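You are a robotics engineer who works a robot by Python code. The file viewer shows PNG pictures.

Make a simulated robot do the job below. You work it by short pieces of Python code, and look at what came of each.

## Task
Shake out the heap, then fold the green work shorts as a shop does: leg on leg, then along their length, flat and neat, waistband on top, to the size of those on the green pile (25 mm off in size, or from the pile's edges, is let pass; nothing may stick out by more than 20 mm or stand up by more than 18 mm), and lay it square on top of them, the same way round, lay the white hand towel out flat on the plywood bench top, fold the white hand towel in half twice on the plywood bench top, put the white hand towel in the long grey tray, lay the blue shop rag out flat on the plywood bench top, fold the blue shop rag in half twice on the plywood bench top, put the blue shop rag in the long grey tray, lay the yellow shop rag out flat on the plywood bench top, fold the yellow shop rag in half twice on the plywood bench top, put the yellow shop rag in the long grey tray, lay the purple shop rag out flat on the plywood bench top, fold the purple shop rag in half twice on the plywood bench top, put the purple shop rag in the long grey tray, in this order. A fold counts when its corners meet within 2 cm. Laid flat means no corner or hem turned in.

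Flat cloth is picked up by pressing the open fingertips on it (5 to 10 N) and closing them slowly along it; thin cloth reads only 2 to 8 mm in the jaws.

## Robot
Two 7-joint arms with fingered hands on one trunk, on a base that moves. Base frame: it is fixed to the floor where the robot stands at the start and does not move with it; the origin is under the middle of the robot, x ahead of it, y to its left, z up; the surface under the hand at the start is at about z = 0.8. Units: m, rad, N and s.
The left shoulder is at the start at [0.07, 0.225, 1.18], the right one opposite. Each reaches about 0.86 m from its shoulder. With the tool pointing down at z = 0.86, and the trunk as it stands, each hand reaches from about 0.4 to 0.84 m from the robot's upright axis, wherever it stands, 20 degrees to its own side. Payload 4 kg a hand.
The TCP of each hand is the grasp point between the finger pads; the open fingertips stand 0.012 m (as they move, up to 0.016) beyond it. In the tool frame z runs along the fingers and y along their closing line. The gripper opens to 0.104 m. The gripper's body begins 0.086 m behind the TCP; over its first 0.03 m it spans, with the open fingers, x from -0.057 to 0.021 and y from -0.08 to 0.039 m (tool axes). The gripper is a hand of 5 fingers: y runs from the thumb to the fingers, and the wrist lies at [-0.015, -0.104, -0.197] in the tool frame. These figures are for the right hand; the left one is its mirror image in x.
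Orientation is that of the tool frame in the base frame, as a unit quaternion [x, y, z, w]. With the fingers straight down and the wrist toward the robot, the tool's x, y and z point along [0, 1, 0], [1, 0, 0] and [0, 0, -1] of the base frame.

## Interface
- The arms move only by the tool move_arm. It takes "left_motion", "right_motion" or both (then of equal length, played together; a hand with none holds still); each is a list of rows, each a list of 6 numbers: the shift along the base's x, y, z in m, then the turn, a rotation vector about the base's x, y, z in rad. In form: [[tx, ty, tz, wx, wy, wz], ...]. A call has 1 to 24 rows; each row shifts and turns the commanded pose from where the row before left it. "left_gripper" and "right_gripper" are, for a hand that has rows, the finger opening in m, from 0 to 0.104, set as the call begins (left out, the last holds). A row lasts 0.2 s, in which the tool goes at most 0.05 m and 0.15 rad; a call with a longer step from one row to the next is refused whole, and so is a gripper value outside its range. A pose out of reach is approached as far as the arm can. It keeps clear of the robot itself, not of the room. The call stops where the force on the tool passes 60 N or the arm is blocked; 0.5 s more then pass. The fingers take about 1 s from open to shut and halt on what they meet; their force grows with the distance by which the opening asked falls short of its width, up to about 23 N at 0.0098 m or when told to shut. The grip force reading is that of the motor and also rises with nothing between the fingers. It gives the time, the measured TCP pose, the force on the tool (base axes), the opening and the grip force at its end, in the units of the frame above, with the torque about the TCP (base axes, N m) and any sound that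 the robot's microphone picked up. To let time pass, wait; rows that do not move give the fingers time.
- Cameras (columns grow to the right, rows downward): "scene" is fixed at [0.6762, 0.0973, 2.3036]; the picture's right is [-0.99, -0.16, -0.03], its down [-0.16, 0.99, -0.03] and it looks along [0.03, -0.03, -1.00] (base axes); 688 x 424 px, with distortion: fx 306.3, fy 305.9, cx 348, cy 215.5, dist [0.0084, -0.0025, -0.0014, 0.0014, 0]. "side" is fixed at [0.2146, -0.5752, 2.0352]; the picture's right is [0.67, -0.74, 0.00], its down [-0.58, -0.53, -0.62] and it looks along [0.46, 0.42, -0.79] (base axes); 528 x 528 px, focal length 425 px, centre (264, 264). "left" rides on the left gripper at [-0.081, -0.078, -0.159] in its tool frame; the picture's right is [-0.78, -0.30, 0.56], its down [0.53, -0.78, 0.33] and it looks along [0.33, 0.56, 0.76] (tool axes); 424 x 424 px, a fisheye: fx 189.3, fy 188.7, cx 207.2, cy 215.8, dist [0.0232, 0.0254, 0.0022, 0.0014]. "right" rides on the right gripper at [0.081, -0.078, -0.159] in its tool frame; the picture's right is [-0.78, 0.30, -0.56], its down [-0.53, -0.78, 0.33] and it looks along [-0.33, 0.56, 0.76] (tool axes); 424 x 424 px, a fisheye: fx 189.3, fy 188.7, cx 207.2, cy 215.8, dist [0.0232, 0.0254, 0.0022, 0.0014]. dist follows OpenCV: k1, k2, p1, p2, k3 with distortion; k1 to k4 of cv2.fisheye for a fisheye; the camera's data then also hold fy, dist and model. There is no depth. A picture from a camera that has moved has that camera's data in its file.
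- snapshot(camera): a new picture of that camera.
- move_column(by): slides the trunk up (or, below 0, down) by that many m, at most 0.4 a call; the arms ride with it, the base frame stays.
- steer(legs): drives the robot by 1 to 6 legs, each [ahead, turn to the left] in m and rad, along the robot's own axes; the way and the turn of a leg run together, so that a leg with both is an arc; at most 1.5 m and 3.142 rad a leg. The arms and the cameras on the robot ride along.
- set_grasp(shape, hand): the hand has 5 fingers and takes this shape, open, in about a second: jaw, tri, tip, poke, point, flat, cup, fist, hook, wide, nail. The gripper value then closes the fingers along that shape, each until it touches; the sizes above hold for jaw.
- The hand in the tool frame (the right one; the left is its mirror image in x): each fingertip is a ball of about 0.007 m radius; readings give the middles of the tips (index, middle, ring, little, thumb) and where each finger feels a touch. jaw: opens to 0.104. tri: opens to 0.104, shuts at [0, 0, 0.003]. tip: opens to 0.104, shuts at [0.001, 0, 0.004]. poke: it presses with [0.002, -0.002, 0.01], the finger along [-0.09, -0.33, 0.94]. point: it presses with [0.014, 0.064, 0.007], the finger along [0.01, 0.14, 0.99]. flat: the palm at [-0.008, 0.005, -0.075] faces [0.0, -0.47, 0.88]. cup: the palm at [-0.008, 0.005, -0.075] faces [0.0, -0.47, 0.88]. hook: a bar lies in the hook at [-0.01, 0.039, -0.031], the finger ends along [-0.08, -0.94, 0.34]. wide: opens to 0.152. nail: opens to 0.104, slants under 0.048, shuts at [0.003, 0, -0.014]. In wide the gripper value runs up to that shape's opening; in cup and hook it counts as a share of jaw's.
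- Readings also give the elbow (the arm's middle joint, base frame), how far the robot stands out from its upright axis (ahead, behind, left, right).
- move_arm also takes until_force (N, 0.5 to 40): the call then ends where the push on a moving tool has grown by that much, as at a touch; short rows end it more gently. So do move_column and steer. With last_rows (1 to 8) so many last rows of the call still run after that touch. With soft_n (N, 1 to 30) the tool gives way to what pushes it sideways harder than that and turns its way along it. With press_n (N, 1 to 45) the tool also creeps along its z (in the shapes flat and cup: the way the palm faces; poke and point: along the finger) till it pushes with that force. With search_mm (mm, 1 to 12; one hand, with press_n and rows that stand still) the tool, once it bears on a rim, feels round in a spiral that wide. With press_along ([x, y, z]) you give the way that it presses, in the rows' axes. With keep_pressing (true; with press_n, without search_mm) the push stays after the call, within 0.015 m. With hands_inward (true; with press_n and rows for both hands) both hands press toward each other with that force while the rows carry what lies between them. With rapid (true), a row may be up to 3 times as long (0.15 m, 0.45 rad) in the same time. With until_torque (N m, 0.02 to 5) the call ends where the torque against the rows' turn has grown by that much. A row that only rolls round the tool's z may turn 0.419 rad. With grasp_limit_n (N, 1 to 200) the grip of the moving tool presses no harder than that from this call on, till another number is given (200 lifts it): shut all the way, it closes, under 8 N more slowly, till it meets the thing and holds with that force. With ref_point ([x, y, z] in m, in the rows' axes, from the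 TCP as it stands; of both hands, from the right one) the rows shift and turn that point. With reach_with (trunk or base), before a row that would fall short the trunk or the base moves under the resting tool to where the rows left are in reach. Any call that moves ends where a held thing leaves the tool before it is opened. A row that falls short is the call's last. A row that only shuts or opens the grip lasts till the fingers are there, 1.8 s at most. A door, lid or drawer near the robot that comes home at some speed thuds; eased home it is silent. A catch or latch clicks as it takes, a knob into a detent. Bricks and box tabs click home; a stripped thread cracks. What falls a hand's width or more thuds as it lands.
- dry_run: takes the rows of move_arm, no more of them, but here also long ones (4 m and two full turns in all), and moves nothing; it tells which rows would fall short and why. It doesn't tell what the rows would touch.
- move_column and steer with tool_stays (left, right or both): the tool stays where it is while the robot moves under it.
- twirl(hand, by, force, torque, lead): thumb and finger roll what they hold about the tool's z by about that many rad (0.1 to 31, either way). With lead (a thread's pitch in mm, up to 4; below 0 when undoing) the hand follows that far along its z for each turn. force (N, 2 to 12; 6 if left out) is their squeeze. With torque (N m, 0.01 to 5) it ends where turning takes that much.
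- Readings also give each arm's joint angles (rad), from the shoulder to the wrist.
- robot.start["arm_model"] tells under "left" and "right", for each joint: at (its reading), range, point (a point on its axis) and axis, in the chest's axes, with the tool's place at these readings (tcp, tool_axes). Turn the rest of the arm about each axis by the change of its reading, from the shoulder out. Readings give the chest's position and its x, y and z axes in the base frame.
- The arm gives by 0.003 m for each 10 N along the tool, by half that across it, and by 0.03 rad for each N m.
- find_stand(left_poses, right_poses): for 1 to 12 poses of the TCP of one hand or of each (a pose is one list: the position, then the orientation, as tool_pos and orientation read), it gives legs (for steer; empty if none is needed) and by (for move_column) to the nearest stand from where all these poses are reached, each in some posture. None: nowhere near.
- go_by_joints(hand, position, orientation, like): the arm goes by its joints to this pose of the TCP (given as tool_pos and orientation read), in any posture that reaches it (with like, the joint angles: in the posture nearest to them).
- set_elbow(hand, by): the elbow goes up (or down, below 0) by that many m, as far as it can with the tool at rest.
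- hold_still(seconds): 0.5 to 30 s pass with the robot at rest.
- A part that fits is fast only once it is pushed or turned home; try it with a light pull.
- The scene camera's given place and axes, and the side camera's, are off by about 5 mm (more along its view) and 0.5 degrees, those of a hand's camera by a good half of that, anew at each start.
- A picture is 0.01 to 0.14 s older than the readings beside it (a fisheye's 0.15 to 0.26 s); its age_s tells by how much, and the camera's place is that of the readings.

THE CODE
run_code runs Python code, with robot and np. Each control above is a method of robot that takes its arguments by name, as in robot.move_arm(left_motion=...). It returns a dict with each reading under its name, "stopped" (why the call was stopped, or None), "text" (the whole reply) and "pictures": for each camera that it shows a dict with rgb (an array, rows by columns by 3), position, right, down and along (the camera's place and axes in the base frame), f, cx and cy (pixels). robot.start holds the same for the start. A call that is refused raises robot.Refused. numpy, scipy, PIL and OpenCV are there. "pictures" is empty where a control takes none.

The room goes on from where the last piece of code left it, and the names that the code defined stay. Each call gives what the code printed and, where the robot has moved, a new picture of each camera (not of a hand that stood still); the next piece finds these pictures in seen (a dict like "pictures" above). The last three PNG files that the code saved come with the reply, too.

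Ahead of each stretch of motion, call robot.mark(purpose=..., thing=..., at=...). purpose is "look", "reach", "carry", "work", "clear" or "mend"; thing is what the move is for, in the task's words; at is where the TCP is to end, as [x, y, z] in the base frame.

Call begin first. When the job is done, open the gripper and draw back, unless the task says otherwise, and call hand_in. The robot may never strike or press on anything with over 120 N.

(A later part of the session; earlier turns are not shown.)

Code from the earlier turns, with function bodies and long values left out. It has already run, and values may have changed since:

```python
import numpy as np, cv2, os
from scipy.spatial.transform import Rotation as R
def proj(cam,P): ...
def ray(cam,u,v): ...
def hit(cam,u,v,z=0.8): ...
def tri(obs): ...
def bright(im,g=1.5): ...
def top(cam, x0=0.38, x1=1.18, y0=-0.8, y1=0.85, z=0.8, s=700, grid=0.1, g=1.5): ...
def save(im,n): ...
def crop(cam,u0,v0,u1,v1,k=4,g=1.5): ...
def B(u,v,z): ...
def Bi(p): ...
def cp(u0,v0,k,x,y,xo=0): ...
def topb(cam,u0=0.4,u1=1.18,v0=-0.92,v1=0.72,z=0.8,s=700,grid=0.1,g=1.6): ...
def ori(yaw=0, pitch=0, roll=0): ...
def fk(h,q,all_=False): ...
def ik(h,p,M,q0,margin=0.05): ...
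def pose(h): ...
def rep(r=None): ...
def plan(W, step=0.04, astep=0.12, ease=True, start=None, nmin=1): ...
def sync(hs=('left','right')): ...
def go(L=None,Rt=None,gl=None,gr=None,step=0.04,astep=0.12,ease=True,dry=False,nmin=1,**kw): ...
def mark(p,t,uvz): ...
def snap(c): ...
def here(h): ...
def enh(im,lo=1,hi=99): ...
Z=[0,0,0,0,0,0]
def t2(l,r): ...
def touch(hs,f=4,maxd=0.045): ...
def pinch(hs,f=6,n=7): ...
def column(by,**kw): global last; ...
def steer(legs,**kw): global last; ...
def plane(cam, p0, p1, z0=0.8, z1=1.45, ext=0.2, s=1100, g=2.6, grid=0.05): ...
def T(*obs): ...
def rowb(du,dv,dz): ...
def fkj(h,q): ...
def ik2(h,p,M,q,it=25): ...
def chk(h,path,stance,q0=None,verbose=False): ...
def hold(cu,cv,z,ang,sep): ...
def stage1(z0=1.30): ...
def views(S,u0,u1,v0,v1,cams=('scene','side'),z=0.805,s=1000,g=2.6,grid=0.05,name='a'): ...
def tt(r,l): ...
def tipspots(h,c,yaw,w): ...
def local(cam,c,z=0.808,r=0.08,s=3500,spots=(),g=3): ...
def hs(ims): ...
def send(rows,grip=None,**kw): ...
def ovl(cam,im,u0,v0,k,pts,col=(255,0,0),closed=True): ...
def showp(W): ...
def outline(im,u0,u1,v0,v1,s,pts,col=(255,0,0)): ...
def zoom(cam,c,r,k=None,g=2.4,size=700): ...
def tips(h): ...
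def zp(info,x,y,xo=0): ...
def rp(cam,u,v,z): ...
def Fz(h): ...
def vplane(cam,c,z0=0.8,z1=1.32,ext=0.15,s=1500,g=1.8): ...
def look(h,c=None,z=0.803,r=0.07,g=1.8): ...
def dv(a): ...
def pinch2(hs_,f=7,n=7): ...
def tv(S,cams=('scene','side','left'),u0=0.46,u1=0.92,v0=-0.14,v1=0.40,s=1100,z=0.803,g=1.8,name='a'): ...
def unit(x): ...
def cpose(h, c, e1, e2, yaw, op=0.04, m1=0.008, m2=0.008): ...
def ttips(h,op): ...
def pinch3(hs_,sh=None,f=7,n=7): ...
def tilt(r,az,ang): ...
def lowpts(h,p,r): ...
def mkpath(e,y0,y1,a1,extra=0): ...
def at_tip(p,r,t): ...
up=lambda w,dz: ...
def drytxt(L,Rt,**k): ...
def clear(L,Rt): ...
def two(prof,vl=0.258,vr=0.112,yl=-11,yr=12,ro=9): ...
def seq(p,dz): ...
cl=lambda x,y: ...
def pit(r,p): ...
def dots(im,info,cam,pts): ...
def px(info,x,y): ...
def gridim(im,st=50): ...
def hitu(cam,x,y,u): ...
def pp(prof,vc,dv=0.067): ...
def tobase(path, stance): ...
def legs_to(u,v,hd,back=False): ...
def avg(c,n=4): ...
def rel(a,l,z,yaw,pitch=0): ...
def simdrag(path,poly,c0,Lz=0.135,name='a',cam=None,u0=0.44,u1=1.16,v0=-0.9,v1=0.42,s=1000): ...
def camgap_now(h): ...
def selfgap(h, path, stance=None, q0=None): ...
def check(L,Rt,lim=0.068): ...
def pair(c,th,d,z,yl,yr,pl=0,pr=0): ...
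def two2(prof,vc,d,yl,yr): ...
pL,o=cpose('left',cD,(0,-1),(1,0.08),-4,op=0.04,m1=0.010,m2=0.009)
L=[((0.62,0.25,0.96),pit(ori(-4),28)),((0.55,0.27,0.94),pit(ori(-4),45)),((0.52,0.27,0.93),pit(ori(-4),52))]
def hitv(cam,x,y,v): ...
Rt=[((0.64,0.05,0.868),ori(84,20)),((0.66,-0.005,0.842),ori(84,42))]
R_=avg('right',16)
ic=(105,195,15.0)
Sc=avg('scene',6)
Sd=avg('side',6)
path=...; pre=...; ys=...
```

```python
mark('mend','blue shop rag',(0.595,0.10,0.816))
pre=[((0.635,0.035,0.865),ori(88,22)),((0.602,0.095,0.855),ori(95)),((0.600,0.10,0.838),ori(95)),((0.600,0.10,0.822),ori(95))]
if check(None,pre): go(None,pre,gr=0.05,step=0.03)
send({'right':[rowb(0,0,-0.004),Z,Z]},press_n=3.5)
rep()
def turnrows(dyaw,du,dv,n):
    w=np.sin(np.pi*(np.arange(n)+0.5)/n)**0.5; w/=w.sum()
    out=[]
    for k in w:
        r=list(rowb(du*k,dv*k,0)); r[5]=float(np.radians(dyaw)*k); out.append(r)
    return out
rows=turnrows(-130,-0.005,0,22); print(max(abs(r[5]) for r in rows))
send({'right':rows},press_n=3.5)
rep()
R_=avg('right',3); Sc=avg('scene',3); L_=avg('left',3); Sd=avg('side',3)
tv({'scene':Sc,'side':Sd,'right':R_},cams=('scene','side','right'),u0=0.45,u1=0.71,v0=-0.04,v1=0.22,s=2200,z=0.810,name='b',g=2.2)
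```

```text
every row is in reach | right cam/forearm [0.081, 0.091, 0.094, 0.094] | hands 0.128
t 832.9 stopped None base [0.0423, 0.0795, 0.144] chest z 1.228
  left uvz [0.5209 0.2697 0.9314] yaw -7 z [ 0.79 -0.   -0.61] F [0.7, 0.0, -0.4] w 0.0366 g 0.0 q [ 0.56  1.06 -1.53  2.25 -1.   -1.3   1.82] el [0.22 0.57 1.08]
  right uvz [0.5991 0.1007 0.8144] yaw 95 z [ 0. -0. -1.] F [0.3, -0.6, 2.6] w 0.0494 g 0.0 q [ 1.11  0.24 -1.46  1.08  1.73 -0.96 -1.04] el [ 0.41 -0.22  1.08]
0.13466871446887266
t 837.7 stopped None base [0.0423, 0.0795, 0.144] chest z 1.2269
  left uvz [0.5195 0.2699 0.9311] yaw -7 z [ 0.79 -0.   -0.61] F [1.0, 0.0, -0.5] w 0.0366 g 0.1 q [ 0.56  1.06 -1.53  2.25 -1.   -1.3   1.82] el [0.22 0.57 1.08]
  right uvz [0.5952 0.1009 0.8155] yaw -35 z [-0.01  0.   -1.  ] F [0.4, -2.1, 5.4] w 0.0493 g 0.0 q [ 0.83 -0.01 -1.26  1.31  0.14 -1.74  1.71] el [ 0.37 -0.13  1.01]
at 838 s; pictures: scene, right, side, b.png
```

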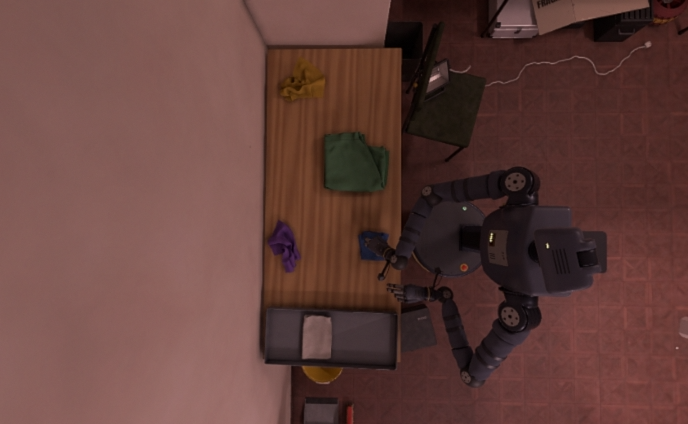

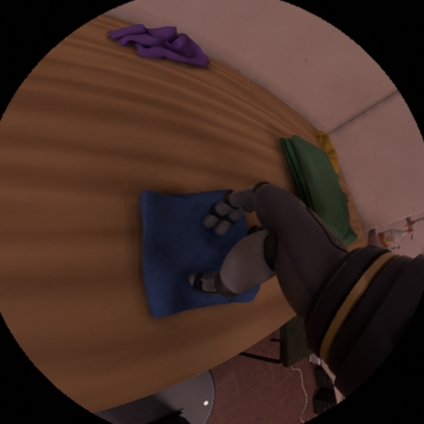

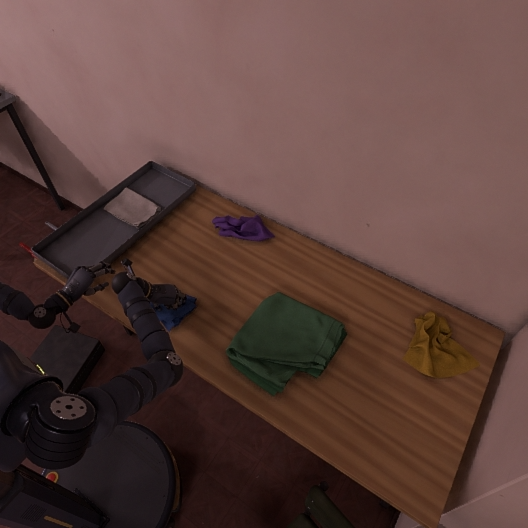

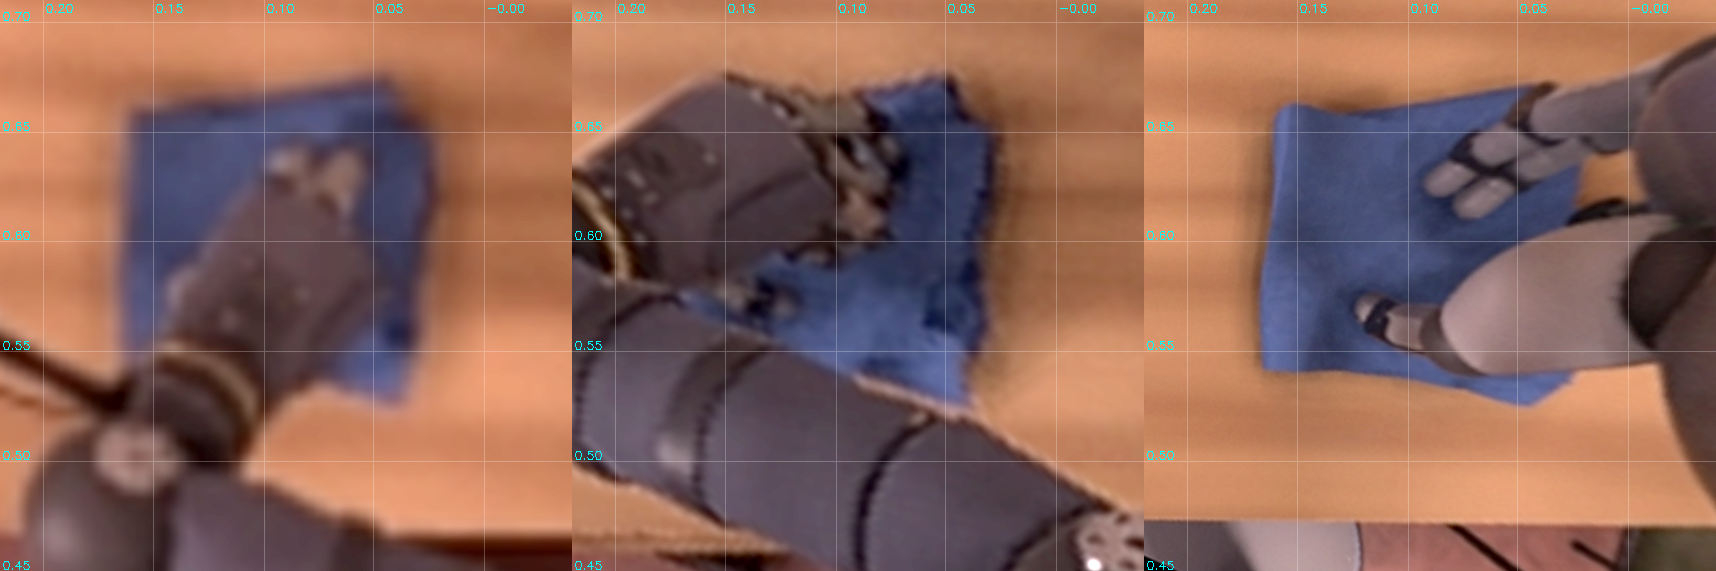

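```python
pre=[((0.595,0.101,0.84),ori(-30)),((0.597,0.105,0.85),ori(30)),((0.598,0.108,0.842),ori(88)),((0.598,0.108,0.822),ori(92))]
if check(None,pre): go(None,pre,gr=0.056,step=0.03,astep=0.145)
send({'right':[rowb(0,0,-0.004),Z,Z]},press_n=3)
rep()
R0=avg('right',3)
rows=turnrows(-95,-0.02,0,16); print(max(abs(r[5]) for r in rows))
send({'right':rows},press_n=3)
rep()
R_=avg('right',3); Sc=avg('scene',3); L_=avg('left',3); Sd=avg('side',3)
tv({'scene':R0,'side':Sc,'right':R_},cams=('scene','side','right'),u0=0.45,u1=0.71,v0=-0.04,v1=0.22,s=2200,z=0.810,name='b',g=2.2)
```

```text
every row is in reach | right cam/forearm [0.107, 0.107, 0.102, 0.099] | hands 0.037
t 842.5 stopped None base [0.0423, 0.0795, 0.144] chest z 1.227
  left uvz [0.5197 0.2707 0.93  ] yaw -7 z [ 0.79 -0.   -0.61] F [-0.8, 0.0, -0.5] w 0.0366 g 0.1 q [ 0.57  1.06 -1.53  2.25 -1.   -1.3   1.82] el [0.22 0.58 1.08]
  right uvz [0.5979 0.1099 0.814 ] yaw 92 z [-0.  0. -1.] F [-0.3, 0.6, 2.8] w 0.056 g 0.2 q [ 1.05  0.24 -1.36  1.11  1.6  -0.98 -0.96] el [ 0.4  -0.22  1.07]
0.13493615997057698
t 846.4 stopped None base [0.0423, 0.0795, 0.144] chest z 1.2269
  left uvz [0.5199 0.2705 0.9299] yaw -7 z [ 0.79 -0.   -0.61] F [0.5, 0.0, 0.6] w 0.0366 g 0.1 q [ 0.57  1.06 -1.53  2.25 -1.   -1.3   1.82] el [0.22 0.58 1.08]
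  right uvz [0.5777 0.1078 0.8134] yaw -3 z [ 0.  0. -1.] F [-0.3, -1.4, 2.7] w 0.0554 g 0.0 q [ 0.76  0.16 -1.25  1.56  0.15 -1.47  1.27] el [ 0.35 -0.19  0.99]
at 846 s; pictures: scene, right, side, b.png
```

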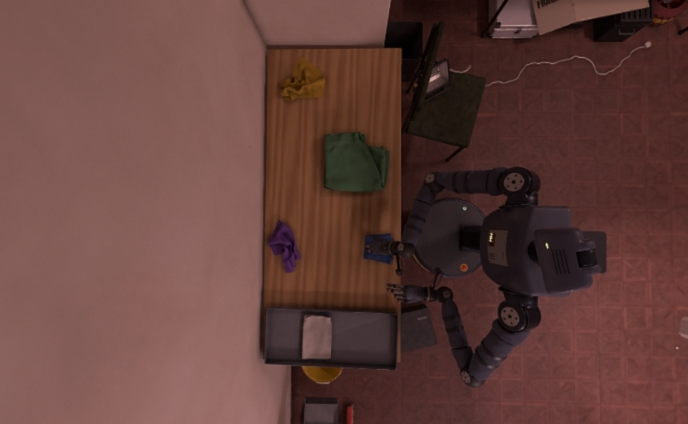

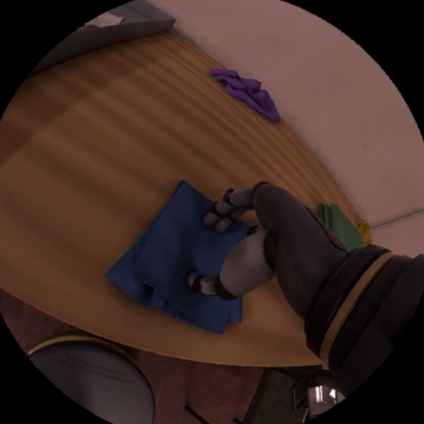

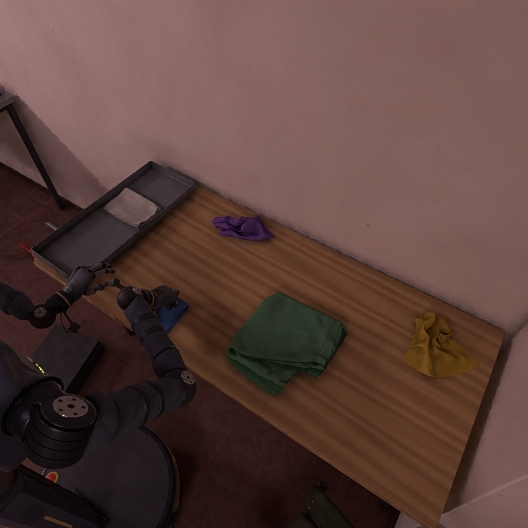

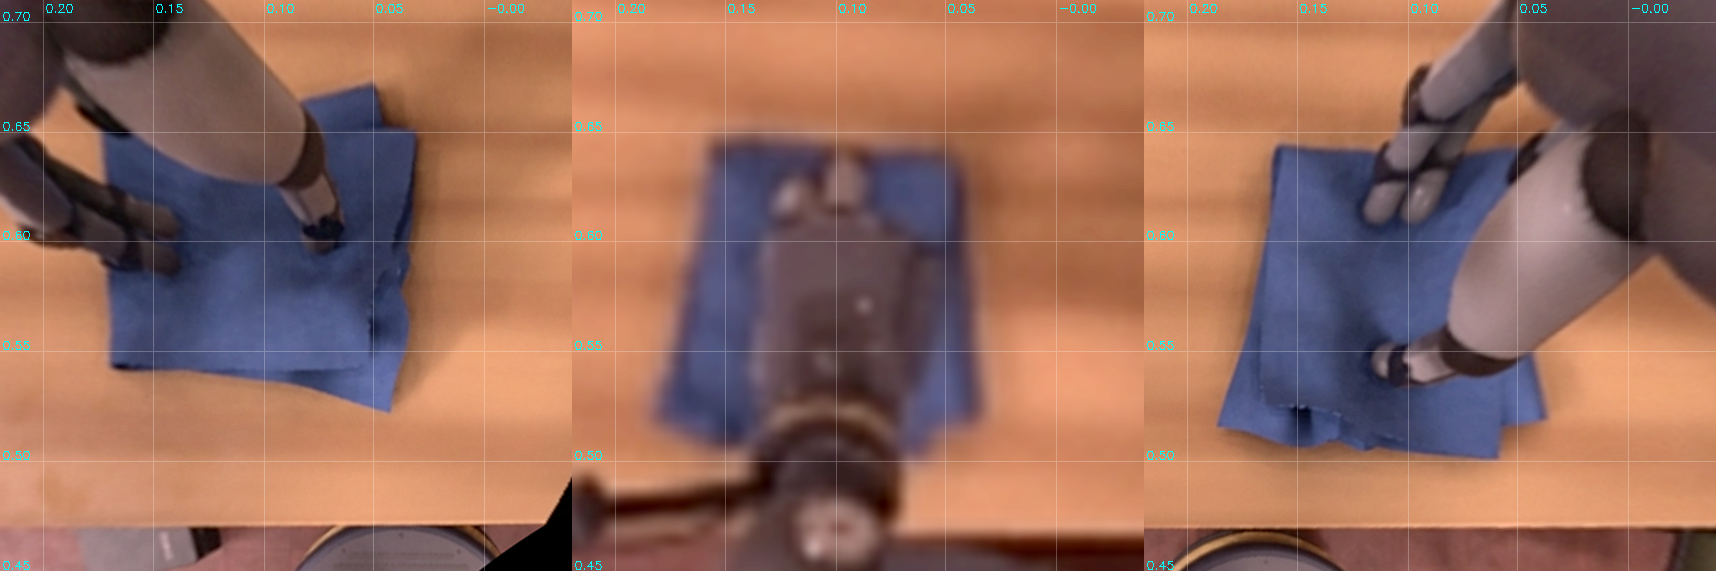

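```python
r60=pit(ori(-4),60)
tt=np.array(ttips('left',0.05)); thumb=tt[2]; print(tt)
def tcp_for(tip_uvz,r,t): return tuple(np.round(Bi(B(*tip_uvz)-r.as_matrix()@np.array(t)),4))
pL=tcp_for((0.405,0.085,0.785),r60,thumb); print(pL)
L=[((0.45,0.275,0.895),r60),((0.41,0.22,0.84),r60),(pL,r60)]
Rt=[((0.56,0.108,0.8135),ori(-3)),((0.54,0.108,0.8135),ori(-3)),((0.520,0.108,0.8135),ori(-3))]
print(chk('left',L,(0.054,0.072,0,1.227),verbose=True))
print(check(L,Rt))
```

```text
Traceback (most recent call last):
  File "code312", line 1, in <module>
    r60=pit(ori(-4),60)
            ~~~^^^^
  File "code6", line 8, in ori
    return R.from_euler('z',TH+np.radians(yaw))*R0*R.from_euler('x',-np.radians(pitch))*R.from_euler('y',np.radians(roll))
           ~~~~~~~~~~~~~~~~~~~~~~~~~~~~~~~~~~~~^~~
TypeError: Argument 'other' has incorrect type (expected scipy.spatial.transform._rotation.Rotation, got dict)
at 846 s; pictures: none, as the robot has not moved
```

```python
R0=R.from_matrix(np.array([[0,1,0],[1,0,0],[0,0,-1]],float).T)
print(np.round(ori(84).as_matrix(),3))
import types,dis
used=set()
for n,f in list(globals().items()):
    if isinstance(f,types.FunctionType):
        for ins in dis.get_instructions(f):
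            if ins.opname=='LOAD_GLOBAL' and ins.argval in globals() and not isinstance(globals()[ins.argval],(types.FunctionType,types.ModuleType)): used.add(ins.argval)
print(sorted(used))
r60=pit(ori(-4),60)
thumbt=np.array(ttips('left',0.05))[2]
def tcp_for(tip_uvz,r,t): return tuple(np.round(Bi(B(*tip_uvz)-r.as_matrix()@np.array(t)),4))
pL=tcp_for((0.405,0.085,0.785),r60,thumbt); print(pL)
L=[((0.45,0.275,0.895),r60),((0.41,0.22,0.84),r60),(pL,r60)]
Rt=[((0.56,0.108,0.8135),ori(-3)),((0.54,0.108,0.8135),ori(-3)),((0.520,0.108,0.8135),ori(-3))]
print(chk('left',L,(0.054,0.072,0,1.227),verbose=True))
print(check(L,Rt))
```

```text
[[-0.999 -0.045  0.   ]
 [-0.045  0.999  0.   ]
 [-0.     0.    -1.   ]]
['AM', 'PI', 'PchipInterpolator', 'R', 'R0', 'Rb', 'S', 'SA', 'Slerp', 'TH', 'Z', '_AT', '_AX', '_PT', '_RG', 'az', 'cmd', 'cr', 'er', 'gL', 'gR', 'last', 'prof', 'robot', 'sep']
(np.float64(0.4184), np.float64(0.0828), np.float64(0.8141))
    left [0.45 0.28 0.9 ] e0.000/0.000 x0.34 m0.36 [ 0.34  1.03 -1.61  2.15 -1.41 -1.47  1.96] el [0.19 0.57 1.05] wr [0.23 0.3  0.9 ]
    left [0.41 0.22 0.84] e0.000/0.000 x0.39 m0.47 [ 0.2   0.8  -1.61  1.97 -1.53 -1.54  1.92] el [0.17 0.52 0.99] wr [0.19 0.24 0.85]
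    left [0.42 0.08 0.81] e0.000/0.000 x0.45 m0.53 [ 0.14  0.38 -1.52  1.7  -1.56 -1.48  1.76] el [0.17 0.4  0.92] wr [0.2  0.11 0.82]
e0.000/0.000 x0.34 m0.36 | e0.000/0.000 x0.39 m0.47 | e0.000/0.000 x0.45 m0.53
every row is in reach | left cam/forearm [0.107, 0.107, 0.107] | right cam/forearm [0.107, 0.107, 0.107] | hands 0.033
True
at 846 s; pictures: scene, side
```

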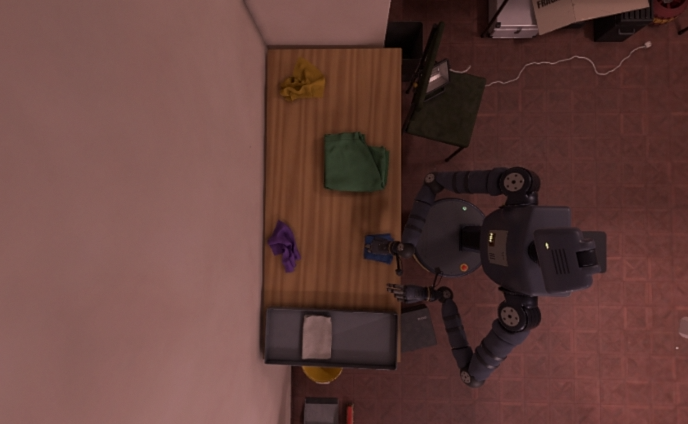

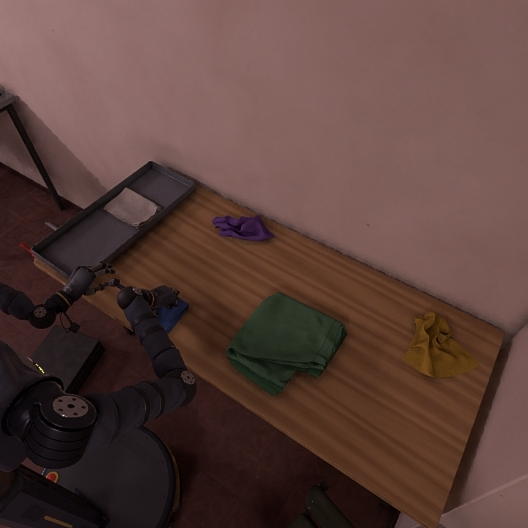

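```python
mark('mend','blue shop rag',(0.418,0.083,0.814))
pL=tcp_for((0.400,0.085,0.783),r60,thumbt)
L=[((0.45,0.275,0.895),r60),((0.405,0.22,0.84),r60),(pL,r60)]
go(L,None,gl=0.05)
send({'right':[rowb(-0.012,0,0)]*4+[rowb(-0.006,0,0)]},press_n=3)
rep()
R_=avg('right',3); L_=avg('left',6)
tv({'right':R_},cams=('right',),u0=0.40,u1=0.62,v0=0.0,v1=0.22,s=3400,z=0.810,name='b',g=2.2)
im2,i2=zoom(L_,(0.47,0.10,0.81),75,size=1000,g=2.8); save(im2,'a')
```

```text
t 850.3 stopped None base [0.0423, 0.0795, 0.144] chest z 1.2272
  left uvz [0.4117 0.084  0.8115] yaw -8 z [ 0.87 -0.   -0.5 ] F [-0.3, 0.2, 0.5] w 0.0488 g 0.1 q [ 0.25  0.38 -1.67  1.7  -1.47 -1.6   1.78] el [0.2  0.4  0.92]
  right uvz [0.5234 0.1093 0.8137] yaw -3 z [ 0.  0. -1.] F [0.2, -0.2, 2.1] w 0.0554 g 0.1 q [ 0.68  0.19 -1.28  1.73  0.08 -1.58  1.32] el [ 0.33 -0.2   0.98]
at 850 s; pictures: scene, right, left, side, b.png, a.png
```

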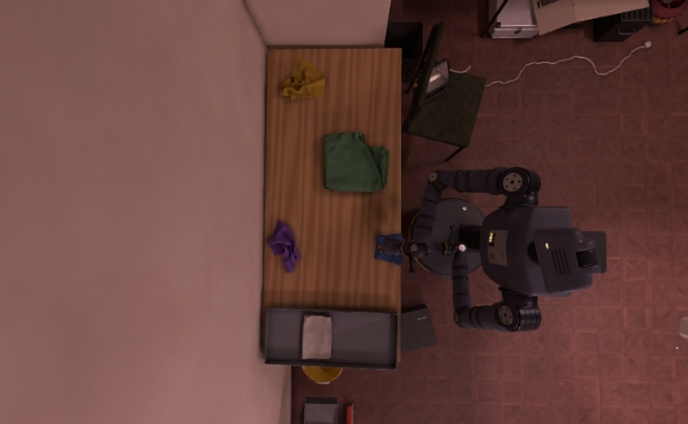

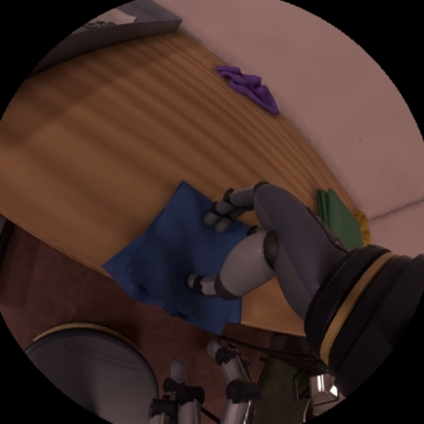

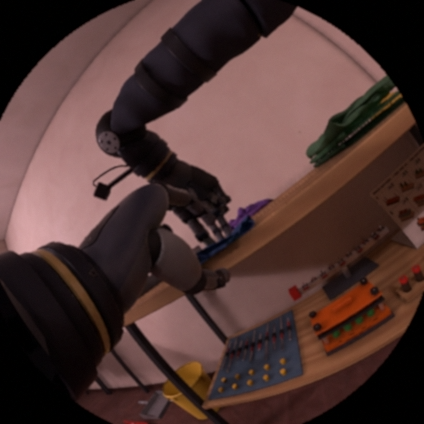

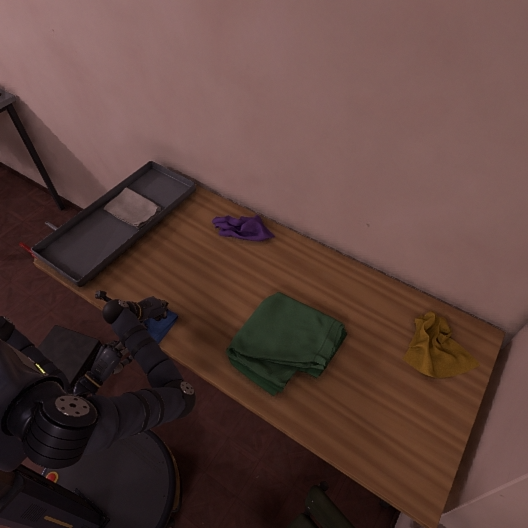

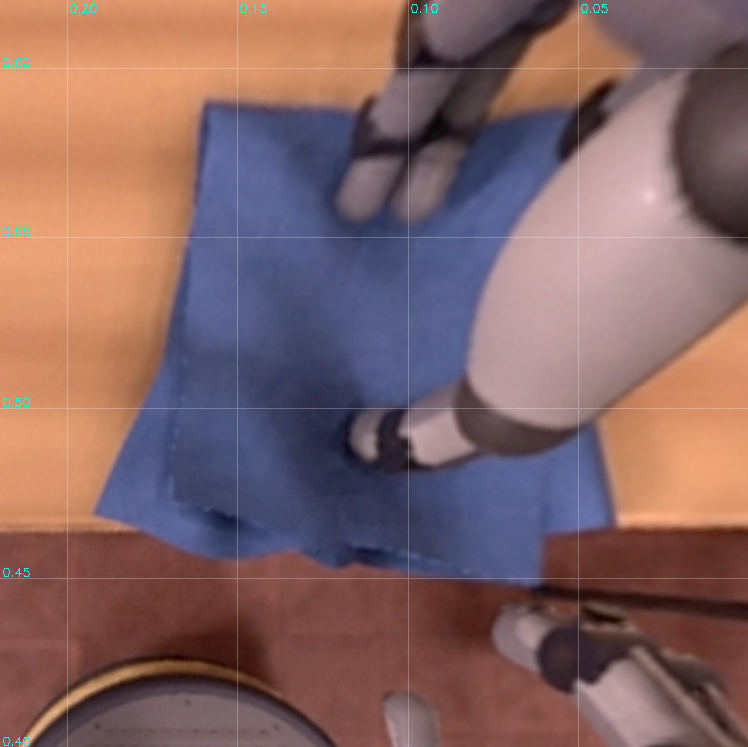

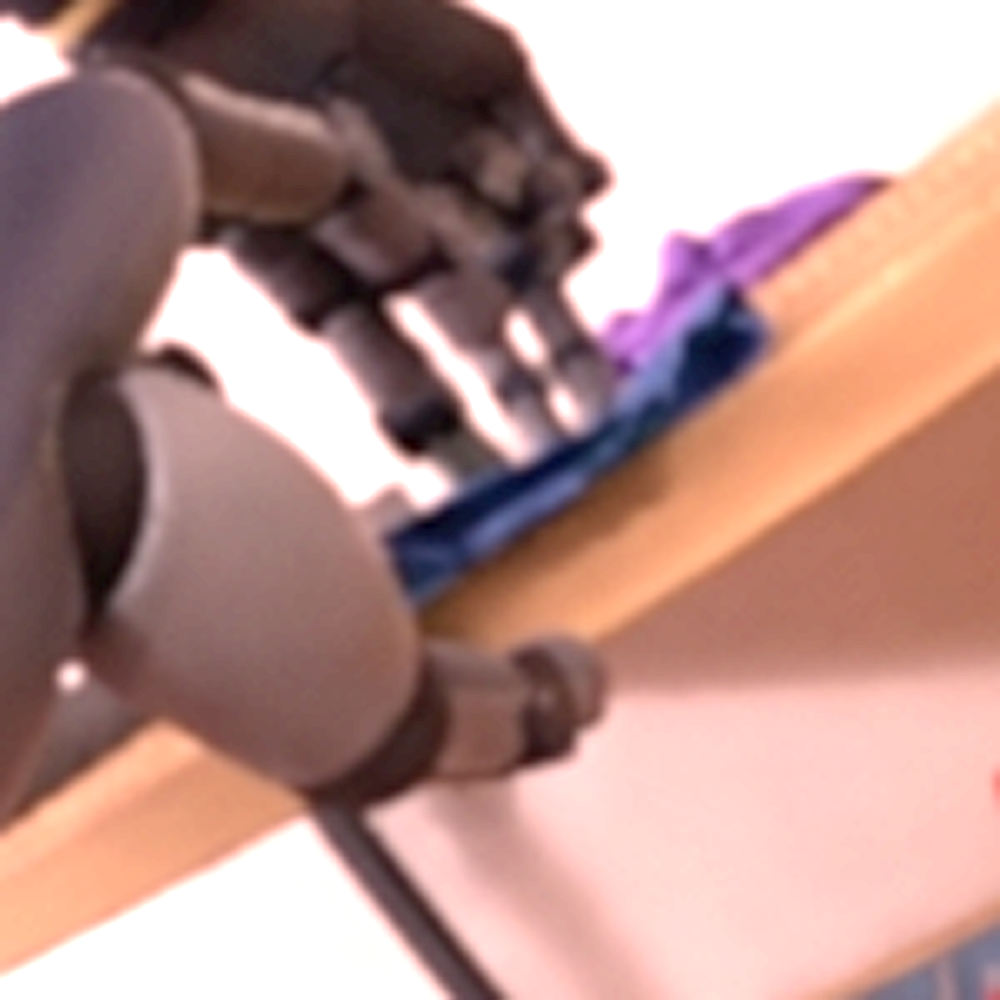

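```python
send({'right':[rowb(-0.004,0,0)]*2},press_n=3)
Rt=[((0.517,0.108,0.845),ori(0)),((0.55,0.05,0.885),ori(40)),((0.585,-0.03,0.885),ori(70))]
p1=tcp_for((0.43,0.083,0.783),r60,thumbt); p2=tcp_for((0.448,0.082,0.786),r60,thumbt)
L=[(tcp_for((0.402,0.085,0.783),r60,thumbt),r60),(p1,r60),(p2,r60)]
if check(L,Rt): go(L,Rt,step=0.035,astep=0.14)
rep(); print(tips('left')[[0,1,4]])
R_=avg('right',3); L_=avg('left',6)
im1,i1=zoom(R_,(0.49,0.10,0.81),60,size=800,g=2.4)
im2,i2=zoom(L_,(0.46,0.09,0.81),60,size=800,g=2.8); save(hs([im1,im2]),'a')
tv({'right':R_,'scene':avg('scene',3)},cams=('right','scene'),u0=0.40,u1=0.62,v0=0.0,v1=0.22,s=3400,z=0.810,name='b',g=2.2)
```

```text
every row is in reach | left cam/forearm [0.107, 0.107, 0.107] | right cam/forearm [0.107, 0.107, 0.106] | hands 0.052
t 853.9 stopped None base [0.0423, 0.0795, 0.144] chest z 1.2289
  left uvz [0.4615 0.0795 0.815 ] yaw -8 z [ 0.87 -0.   -0.5 ] F [-0.2, -0.7, -0.2] w 0.0488 g 0.2 q [ 0.31  0.36 -1.61  1.66 -1.4  -1.52  1.8 ] el [0.22 0.4  0.93]
  right uvz [ 0.5835 -0.0304  0.8846] yaw 70 z [ 0.  0. -1.] F [-0.9, -0.2, 0.3] w 0.0553 g 0.0 q [ 0.99  0.7  -1.19  1.64  1.4  -0.98 -0.46] el [ 0.34 -0.35  1.09]
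[[0.48061015 0.06827269 0.84043714]
 [0.48068915 0.08608514 0.84091711]
 [0.44817111 0.0818856  0.78410707]]
at 854 s; pictures: scene, right, left, side, a.png, b.png
```

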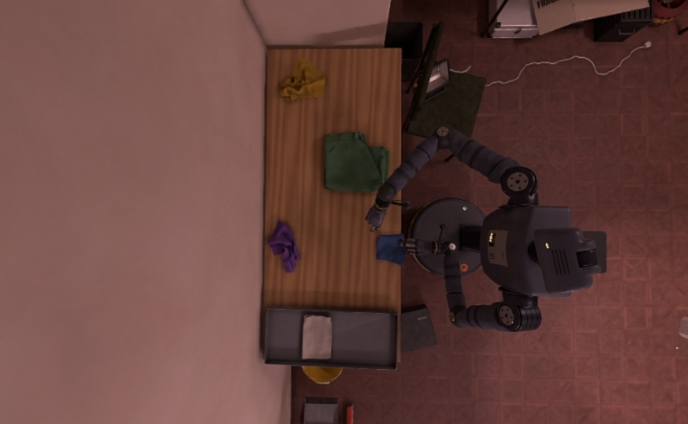

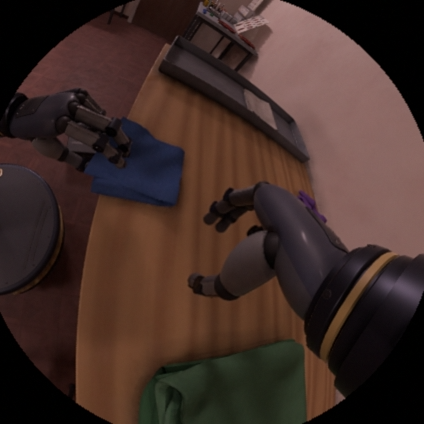

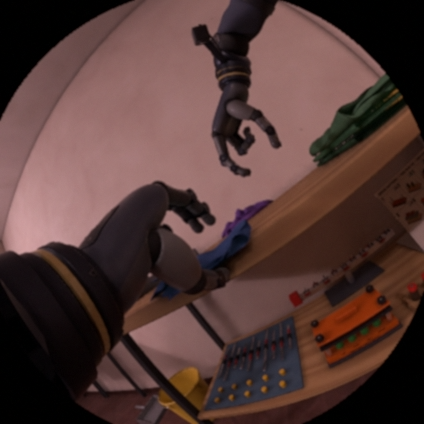

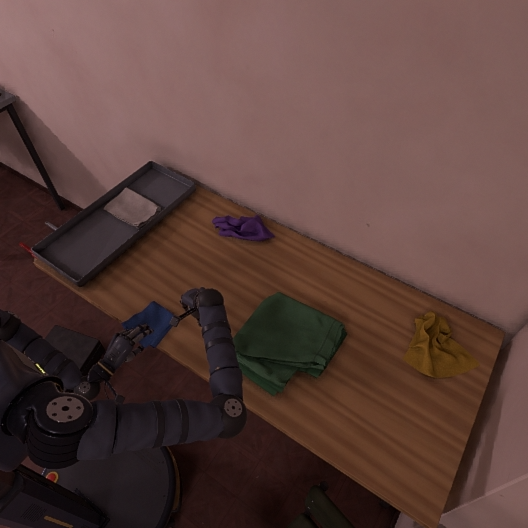

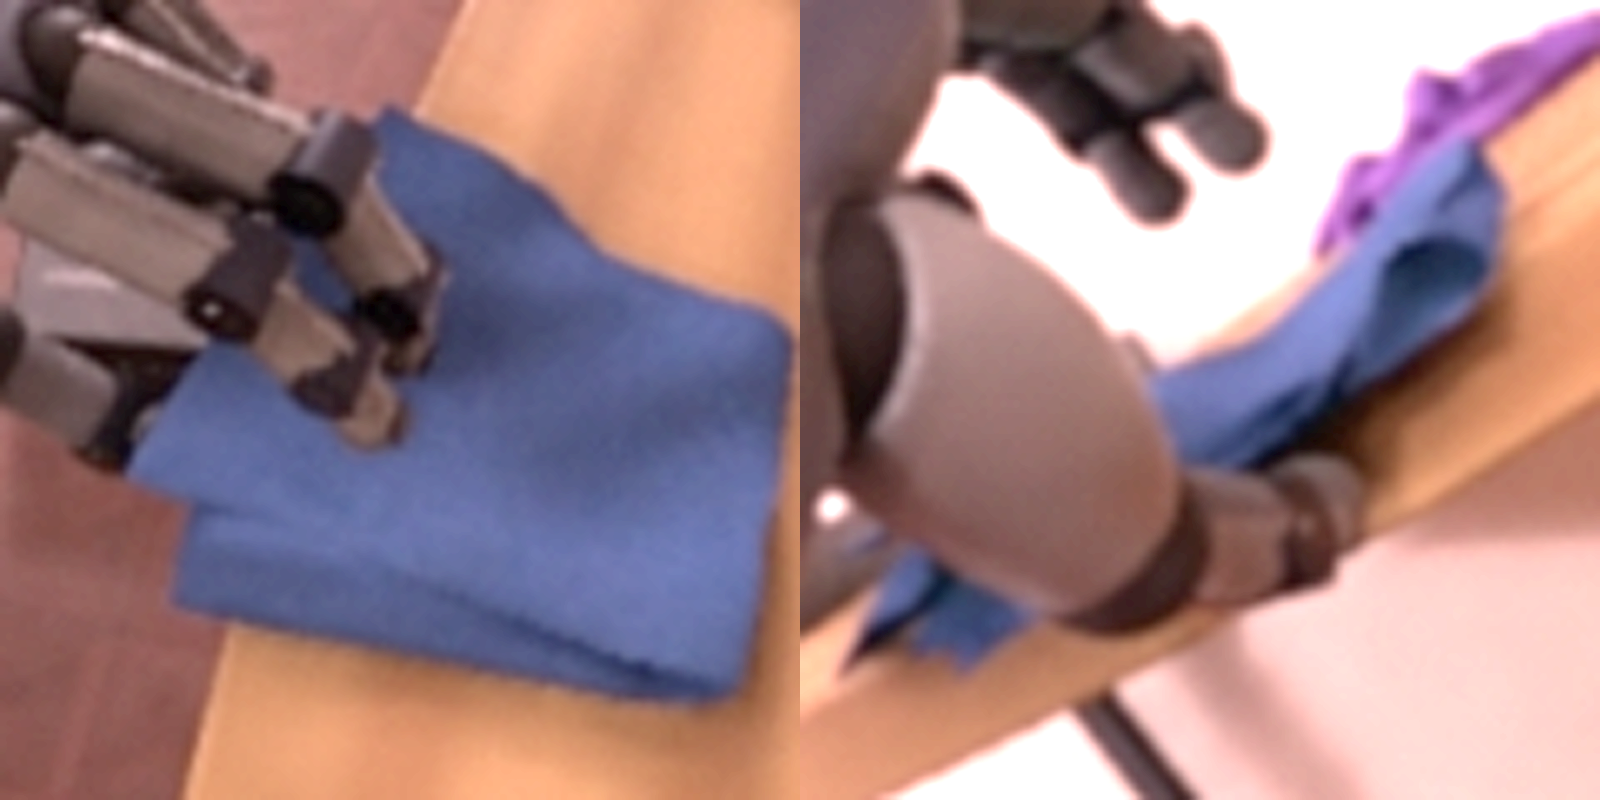

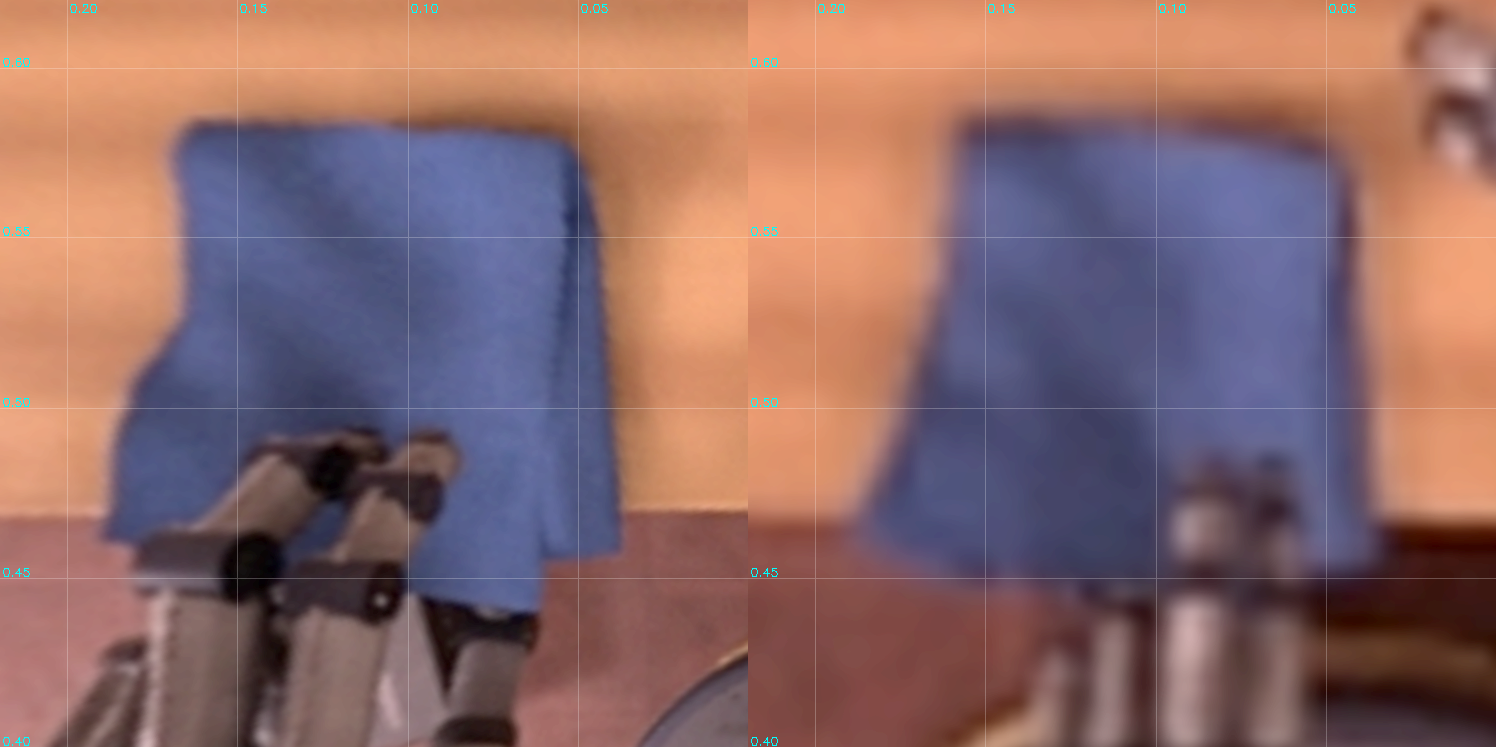

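```python
L=[(tcp_for(q,r60,thumbt),r60) for q in ((0.4465,0.082,0.800),(0.4475,0.082,0.812),(0.454,0.083,0.821),(0.464,0.085,0.824))]
if check(L,None): go(L,None,step=0.008)
rep(); print(tips('left')[[0,1,4]])
R_=avg('right',3); L_=avg('left',6)
im1,i1=zoom(R_,(0.49,0.10,0.81),60,size=800,g=2.4)
im2,i2=zoom(L_,(0.46,0.09,0.82),60,size=800,g=2.8); save(hs([im1,im2]),'a')
tv({'right':R_,'scene':avg('scene',3)},cams=('right','scene'),u0=0.40,u1=0.62,v0=0.0,v1=0.22,s=3400,z=0.810,name='b',g=2.2)
```

```text
every row is in reach | left cam/forearm [0.107, 0.107, 0.107, 0.107] | hands 0.119
t 855.7 stopped None base [0.0423, 0.0795, 0.144] chest z 1.2269
  left uvz [0.4787 0.0813 0.854 ] yaw -8 z [ 0.87 -0.   -0.5 ] F [0.0, -0.5, 0.4] w 0.0488 g 0.0 q [ 0.36  0.4  -1.58  1.78 -1.35 -1.5   1.7 ] el [0.24 0.41 0.93]
  right uvz [ 0.5837 -0.0307  0.8844] yaw 70 z [ 0. -0. -1.] F [-0.4, 0.5, 0.2] w 0.0553 g 0.1 q [ 0.99  0.7  -1.19  1.64  1.4  -0.98 -0.46] el [ 0.34 -0.35  1.09]
[[0.49786409 0.07001385 0.87943714]
 [0.49794309 0.0878263  0.87991711]
 [0.46542504 0.08362676 0.82310707]]
at 856 s; pictures: scene, left, side, a.png, b.png
```

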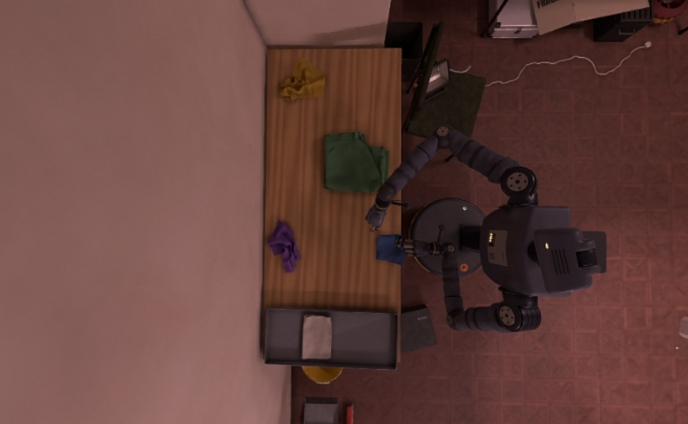

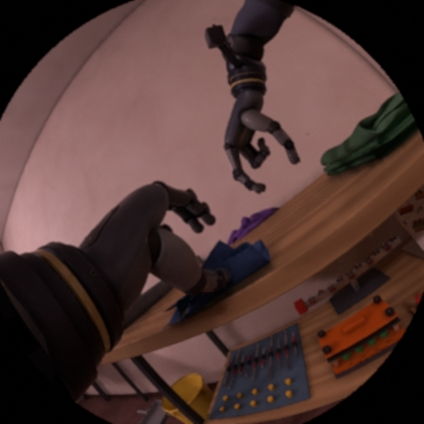

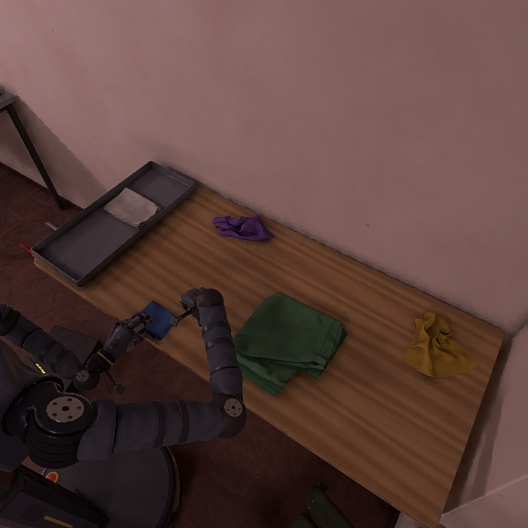

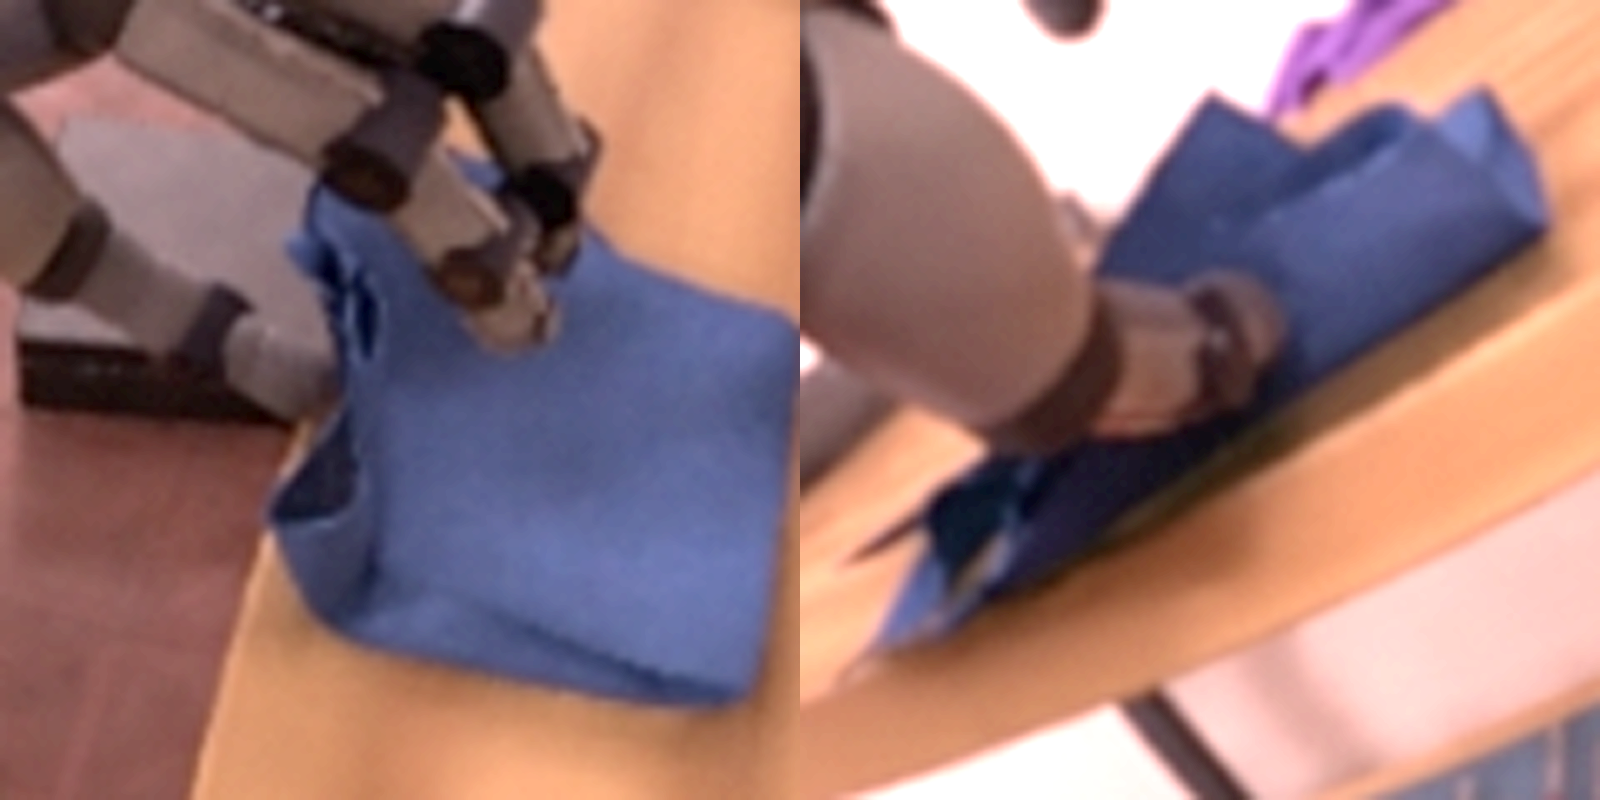

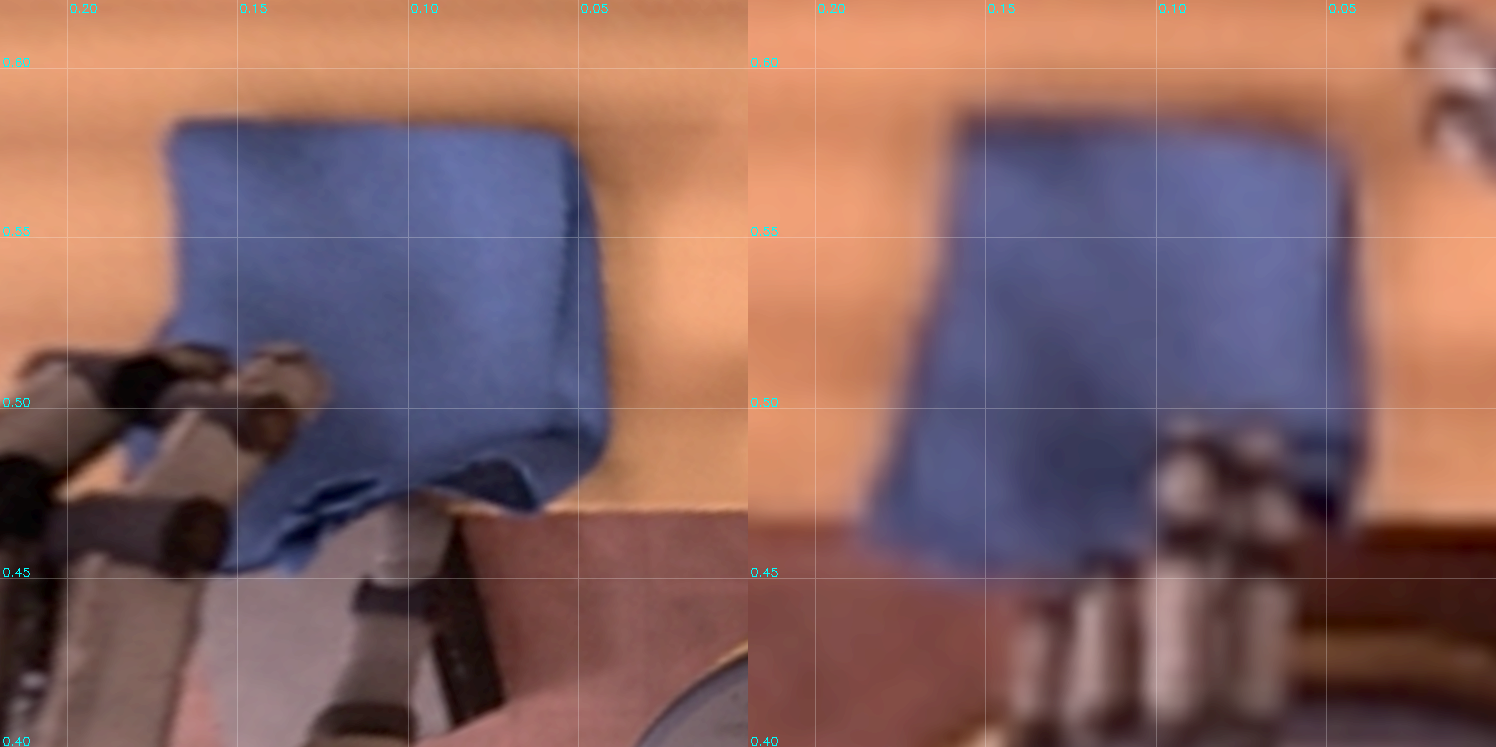

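```python
R_=avg('right',10); L_=avg('left',10); Sd=avg('side',8)
im1,i1=zoom(R_,(0.475,0.08,0.83),32,size=800,g=2.4)
im2,i2=zoom(L_,(0.475,0.065,0.83),32,size=800,g=3); save(hs([im1,im2]),'a')
im3,i3=zoom(Sd,(0.49,0.08,0.83),28,size=800,g=2.4); save(im3,'b')
```

```text
at 856 s; pictures: a.png, b.png
```

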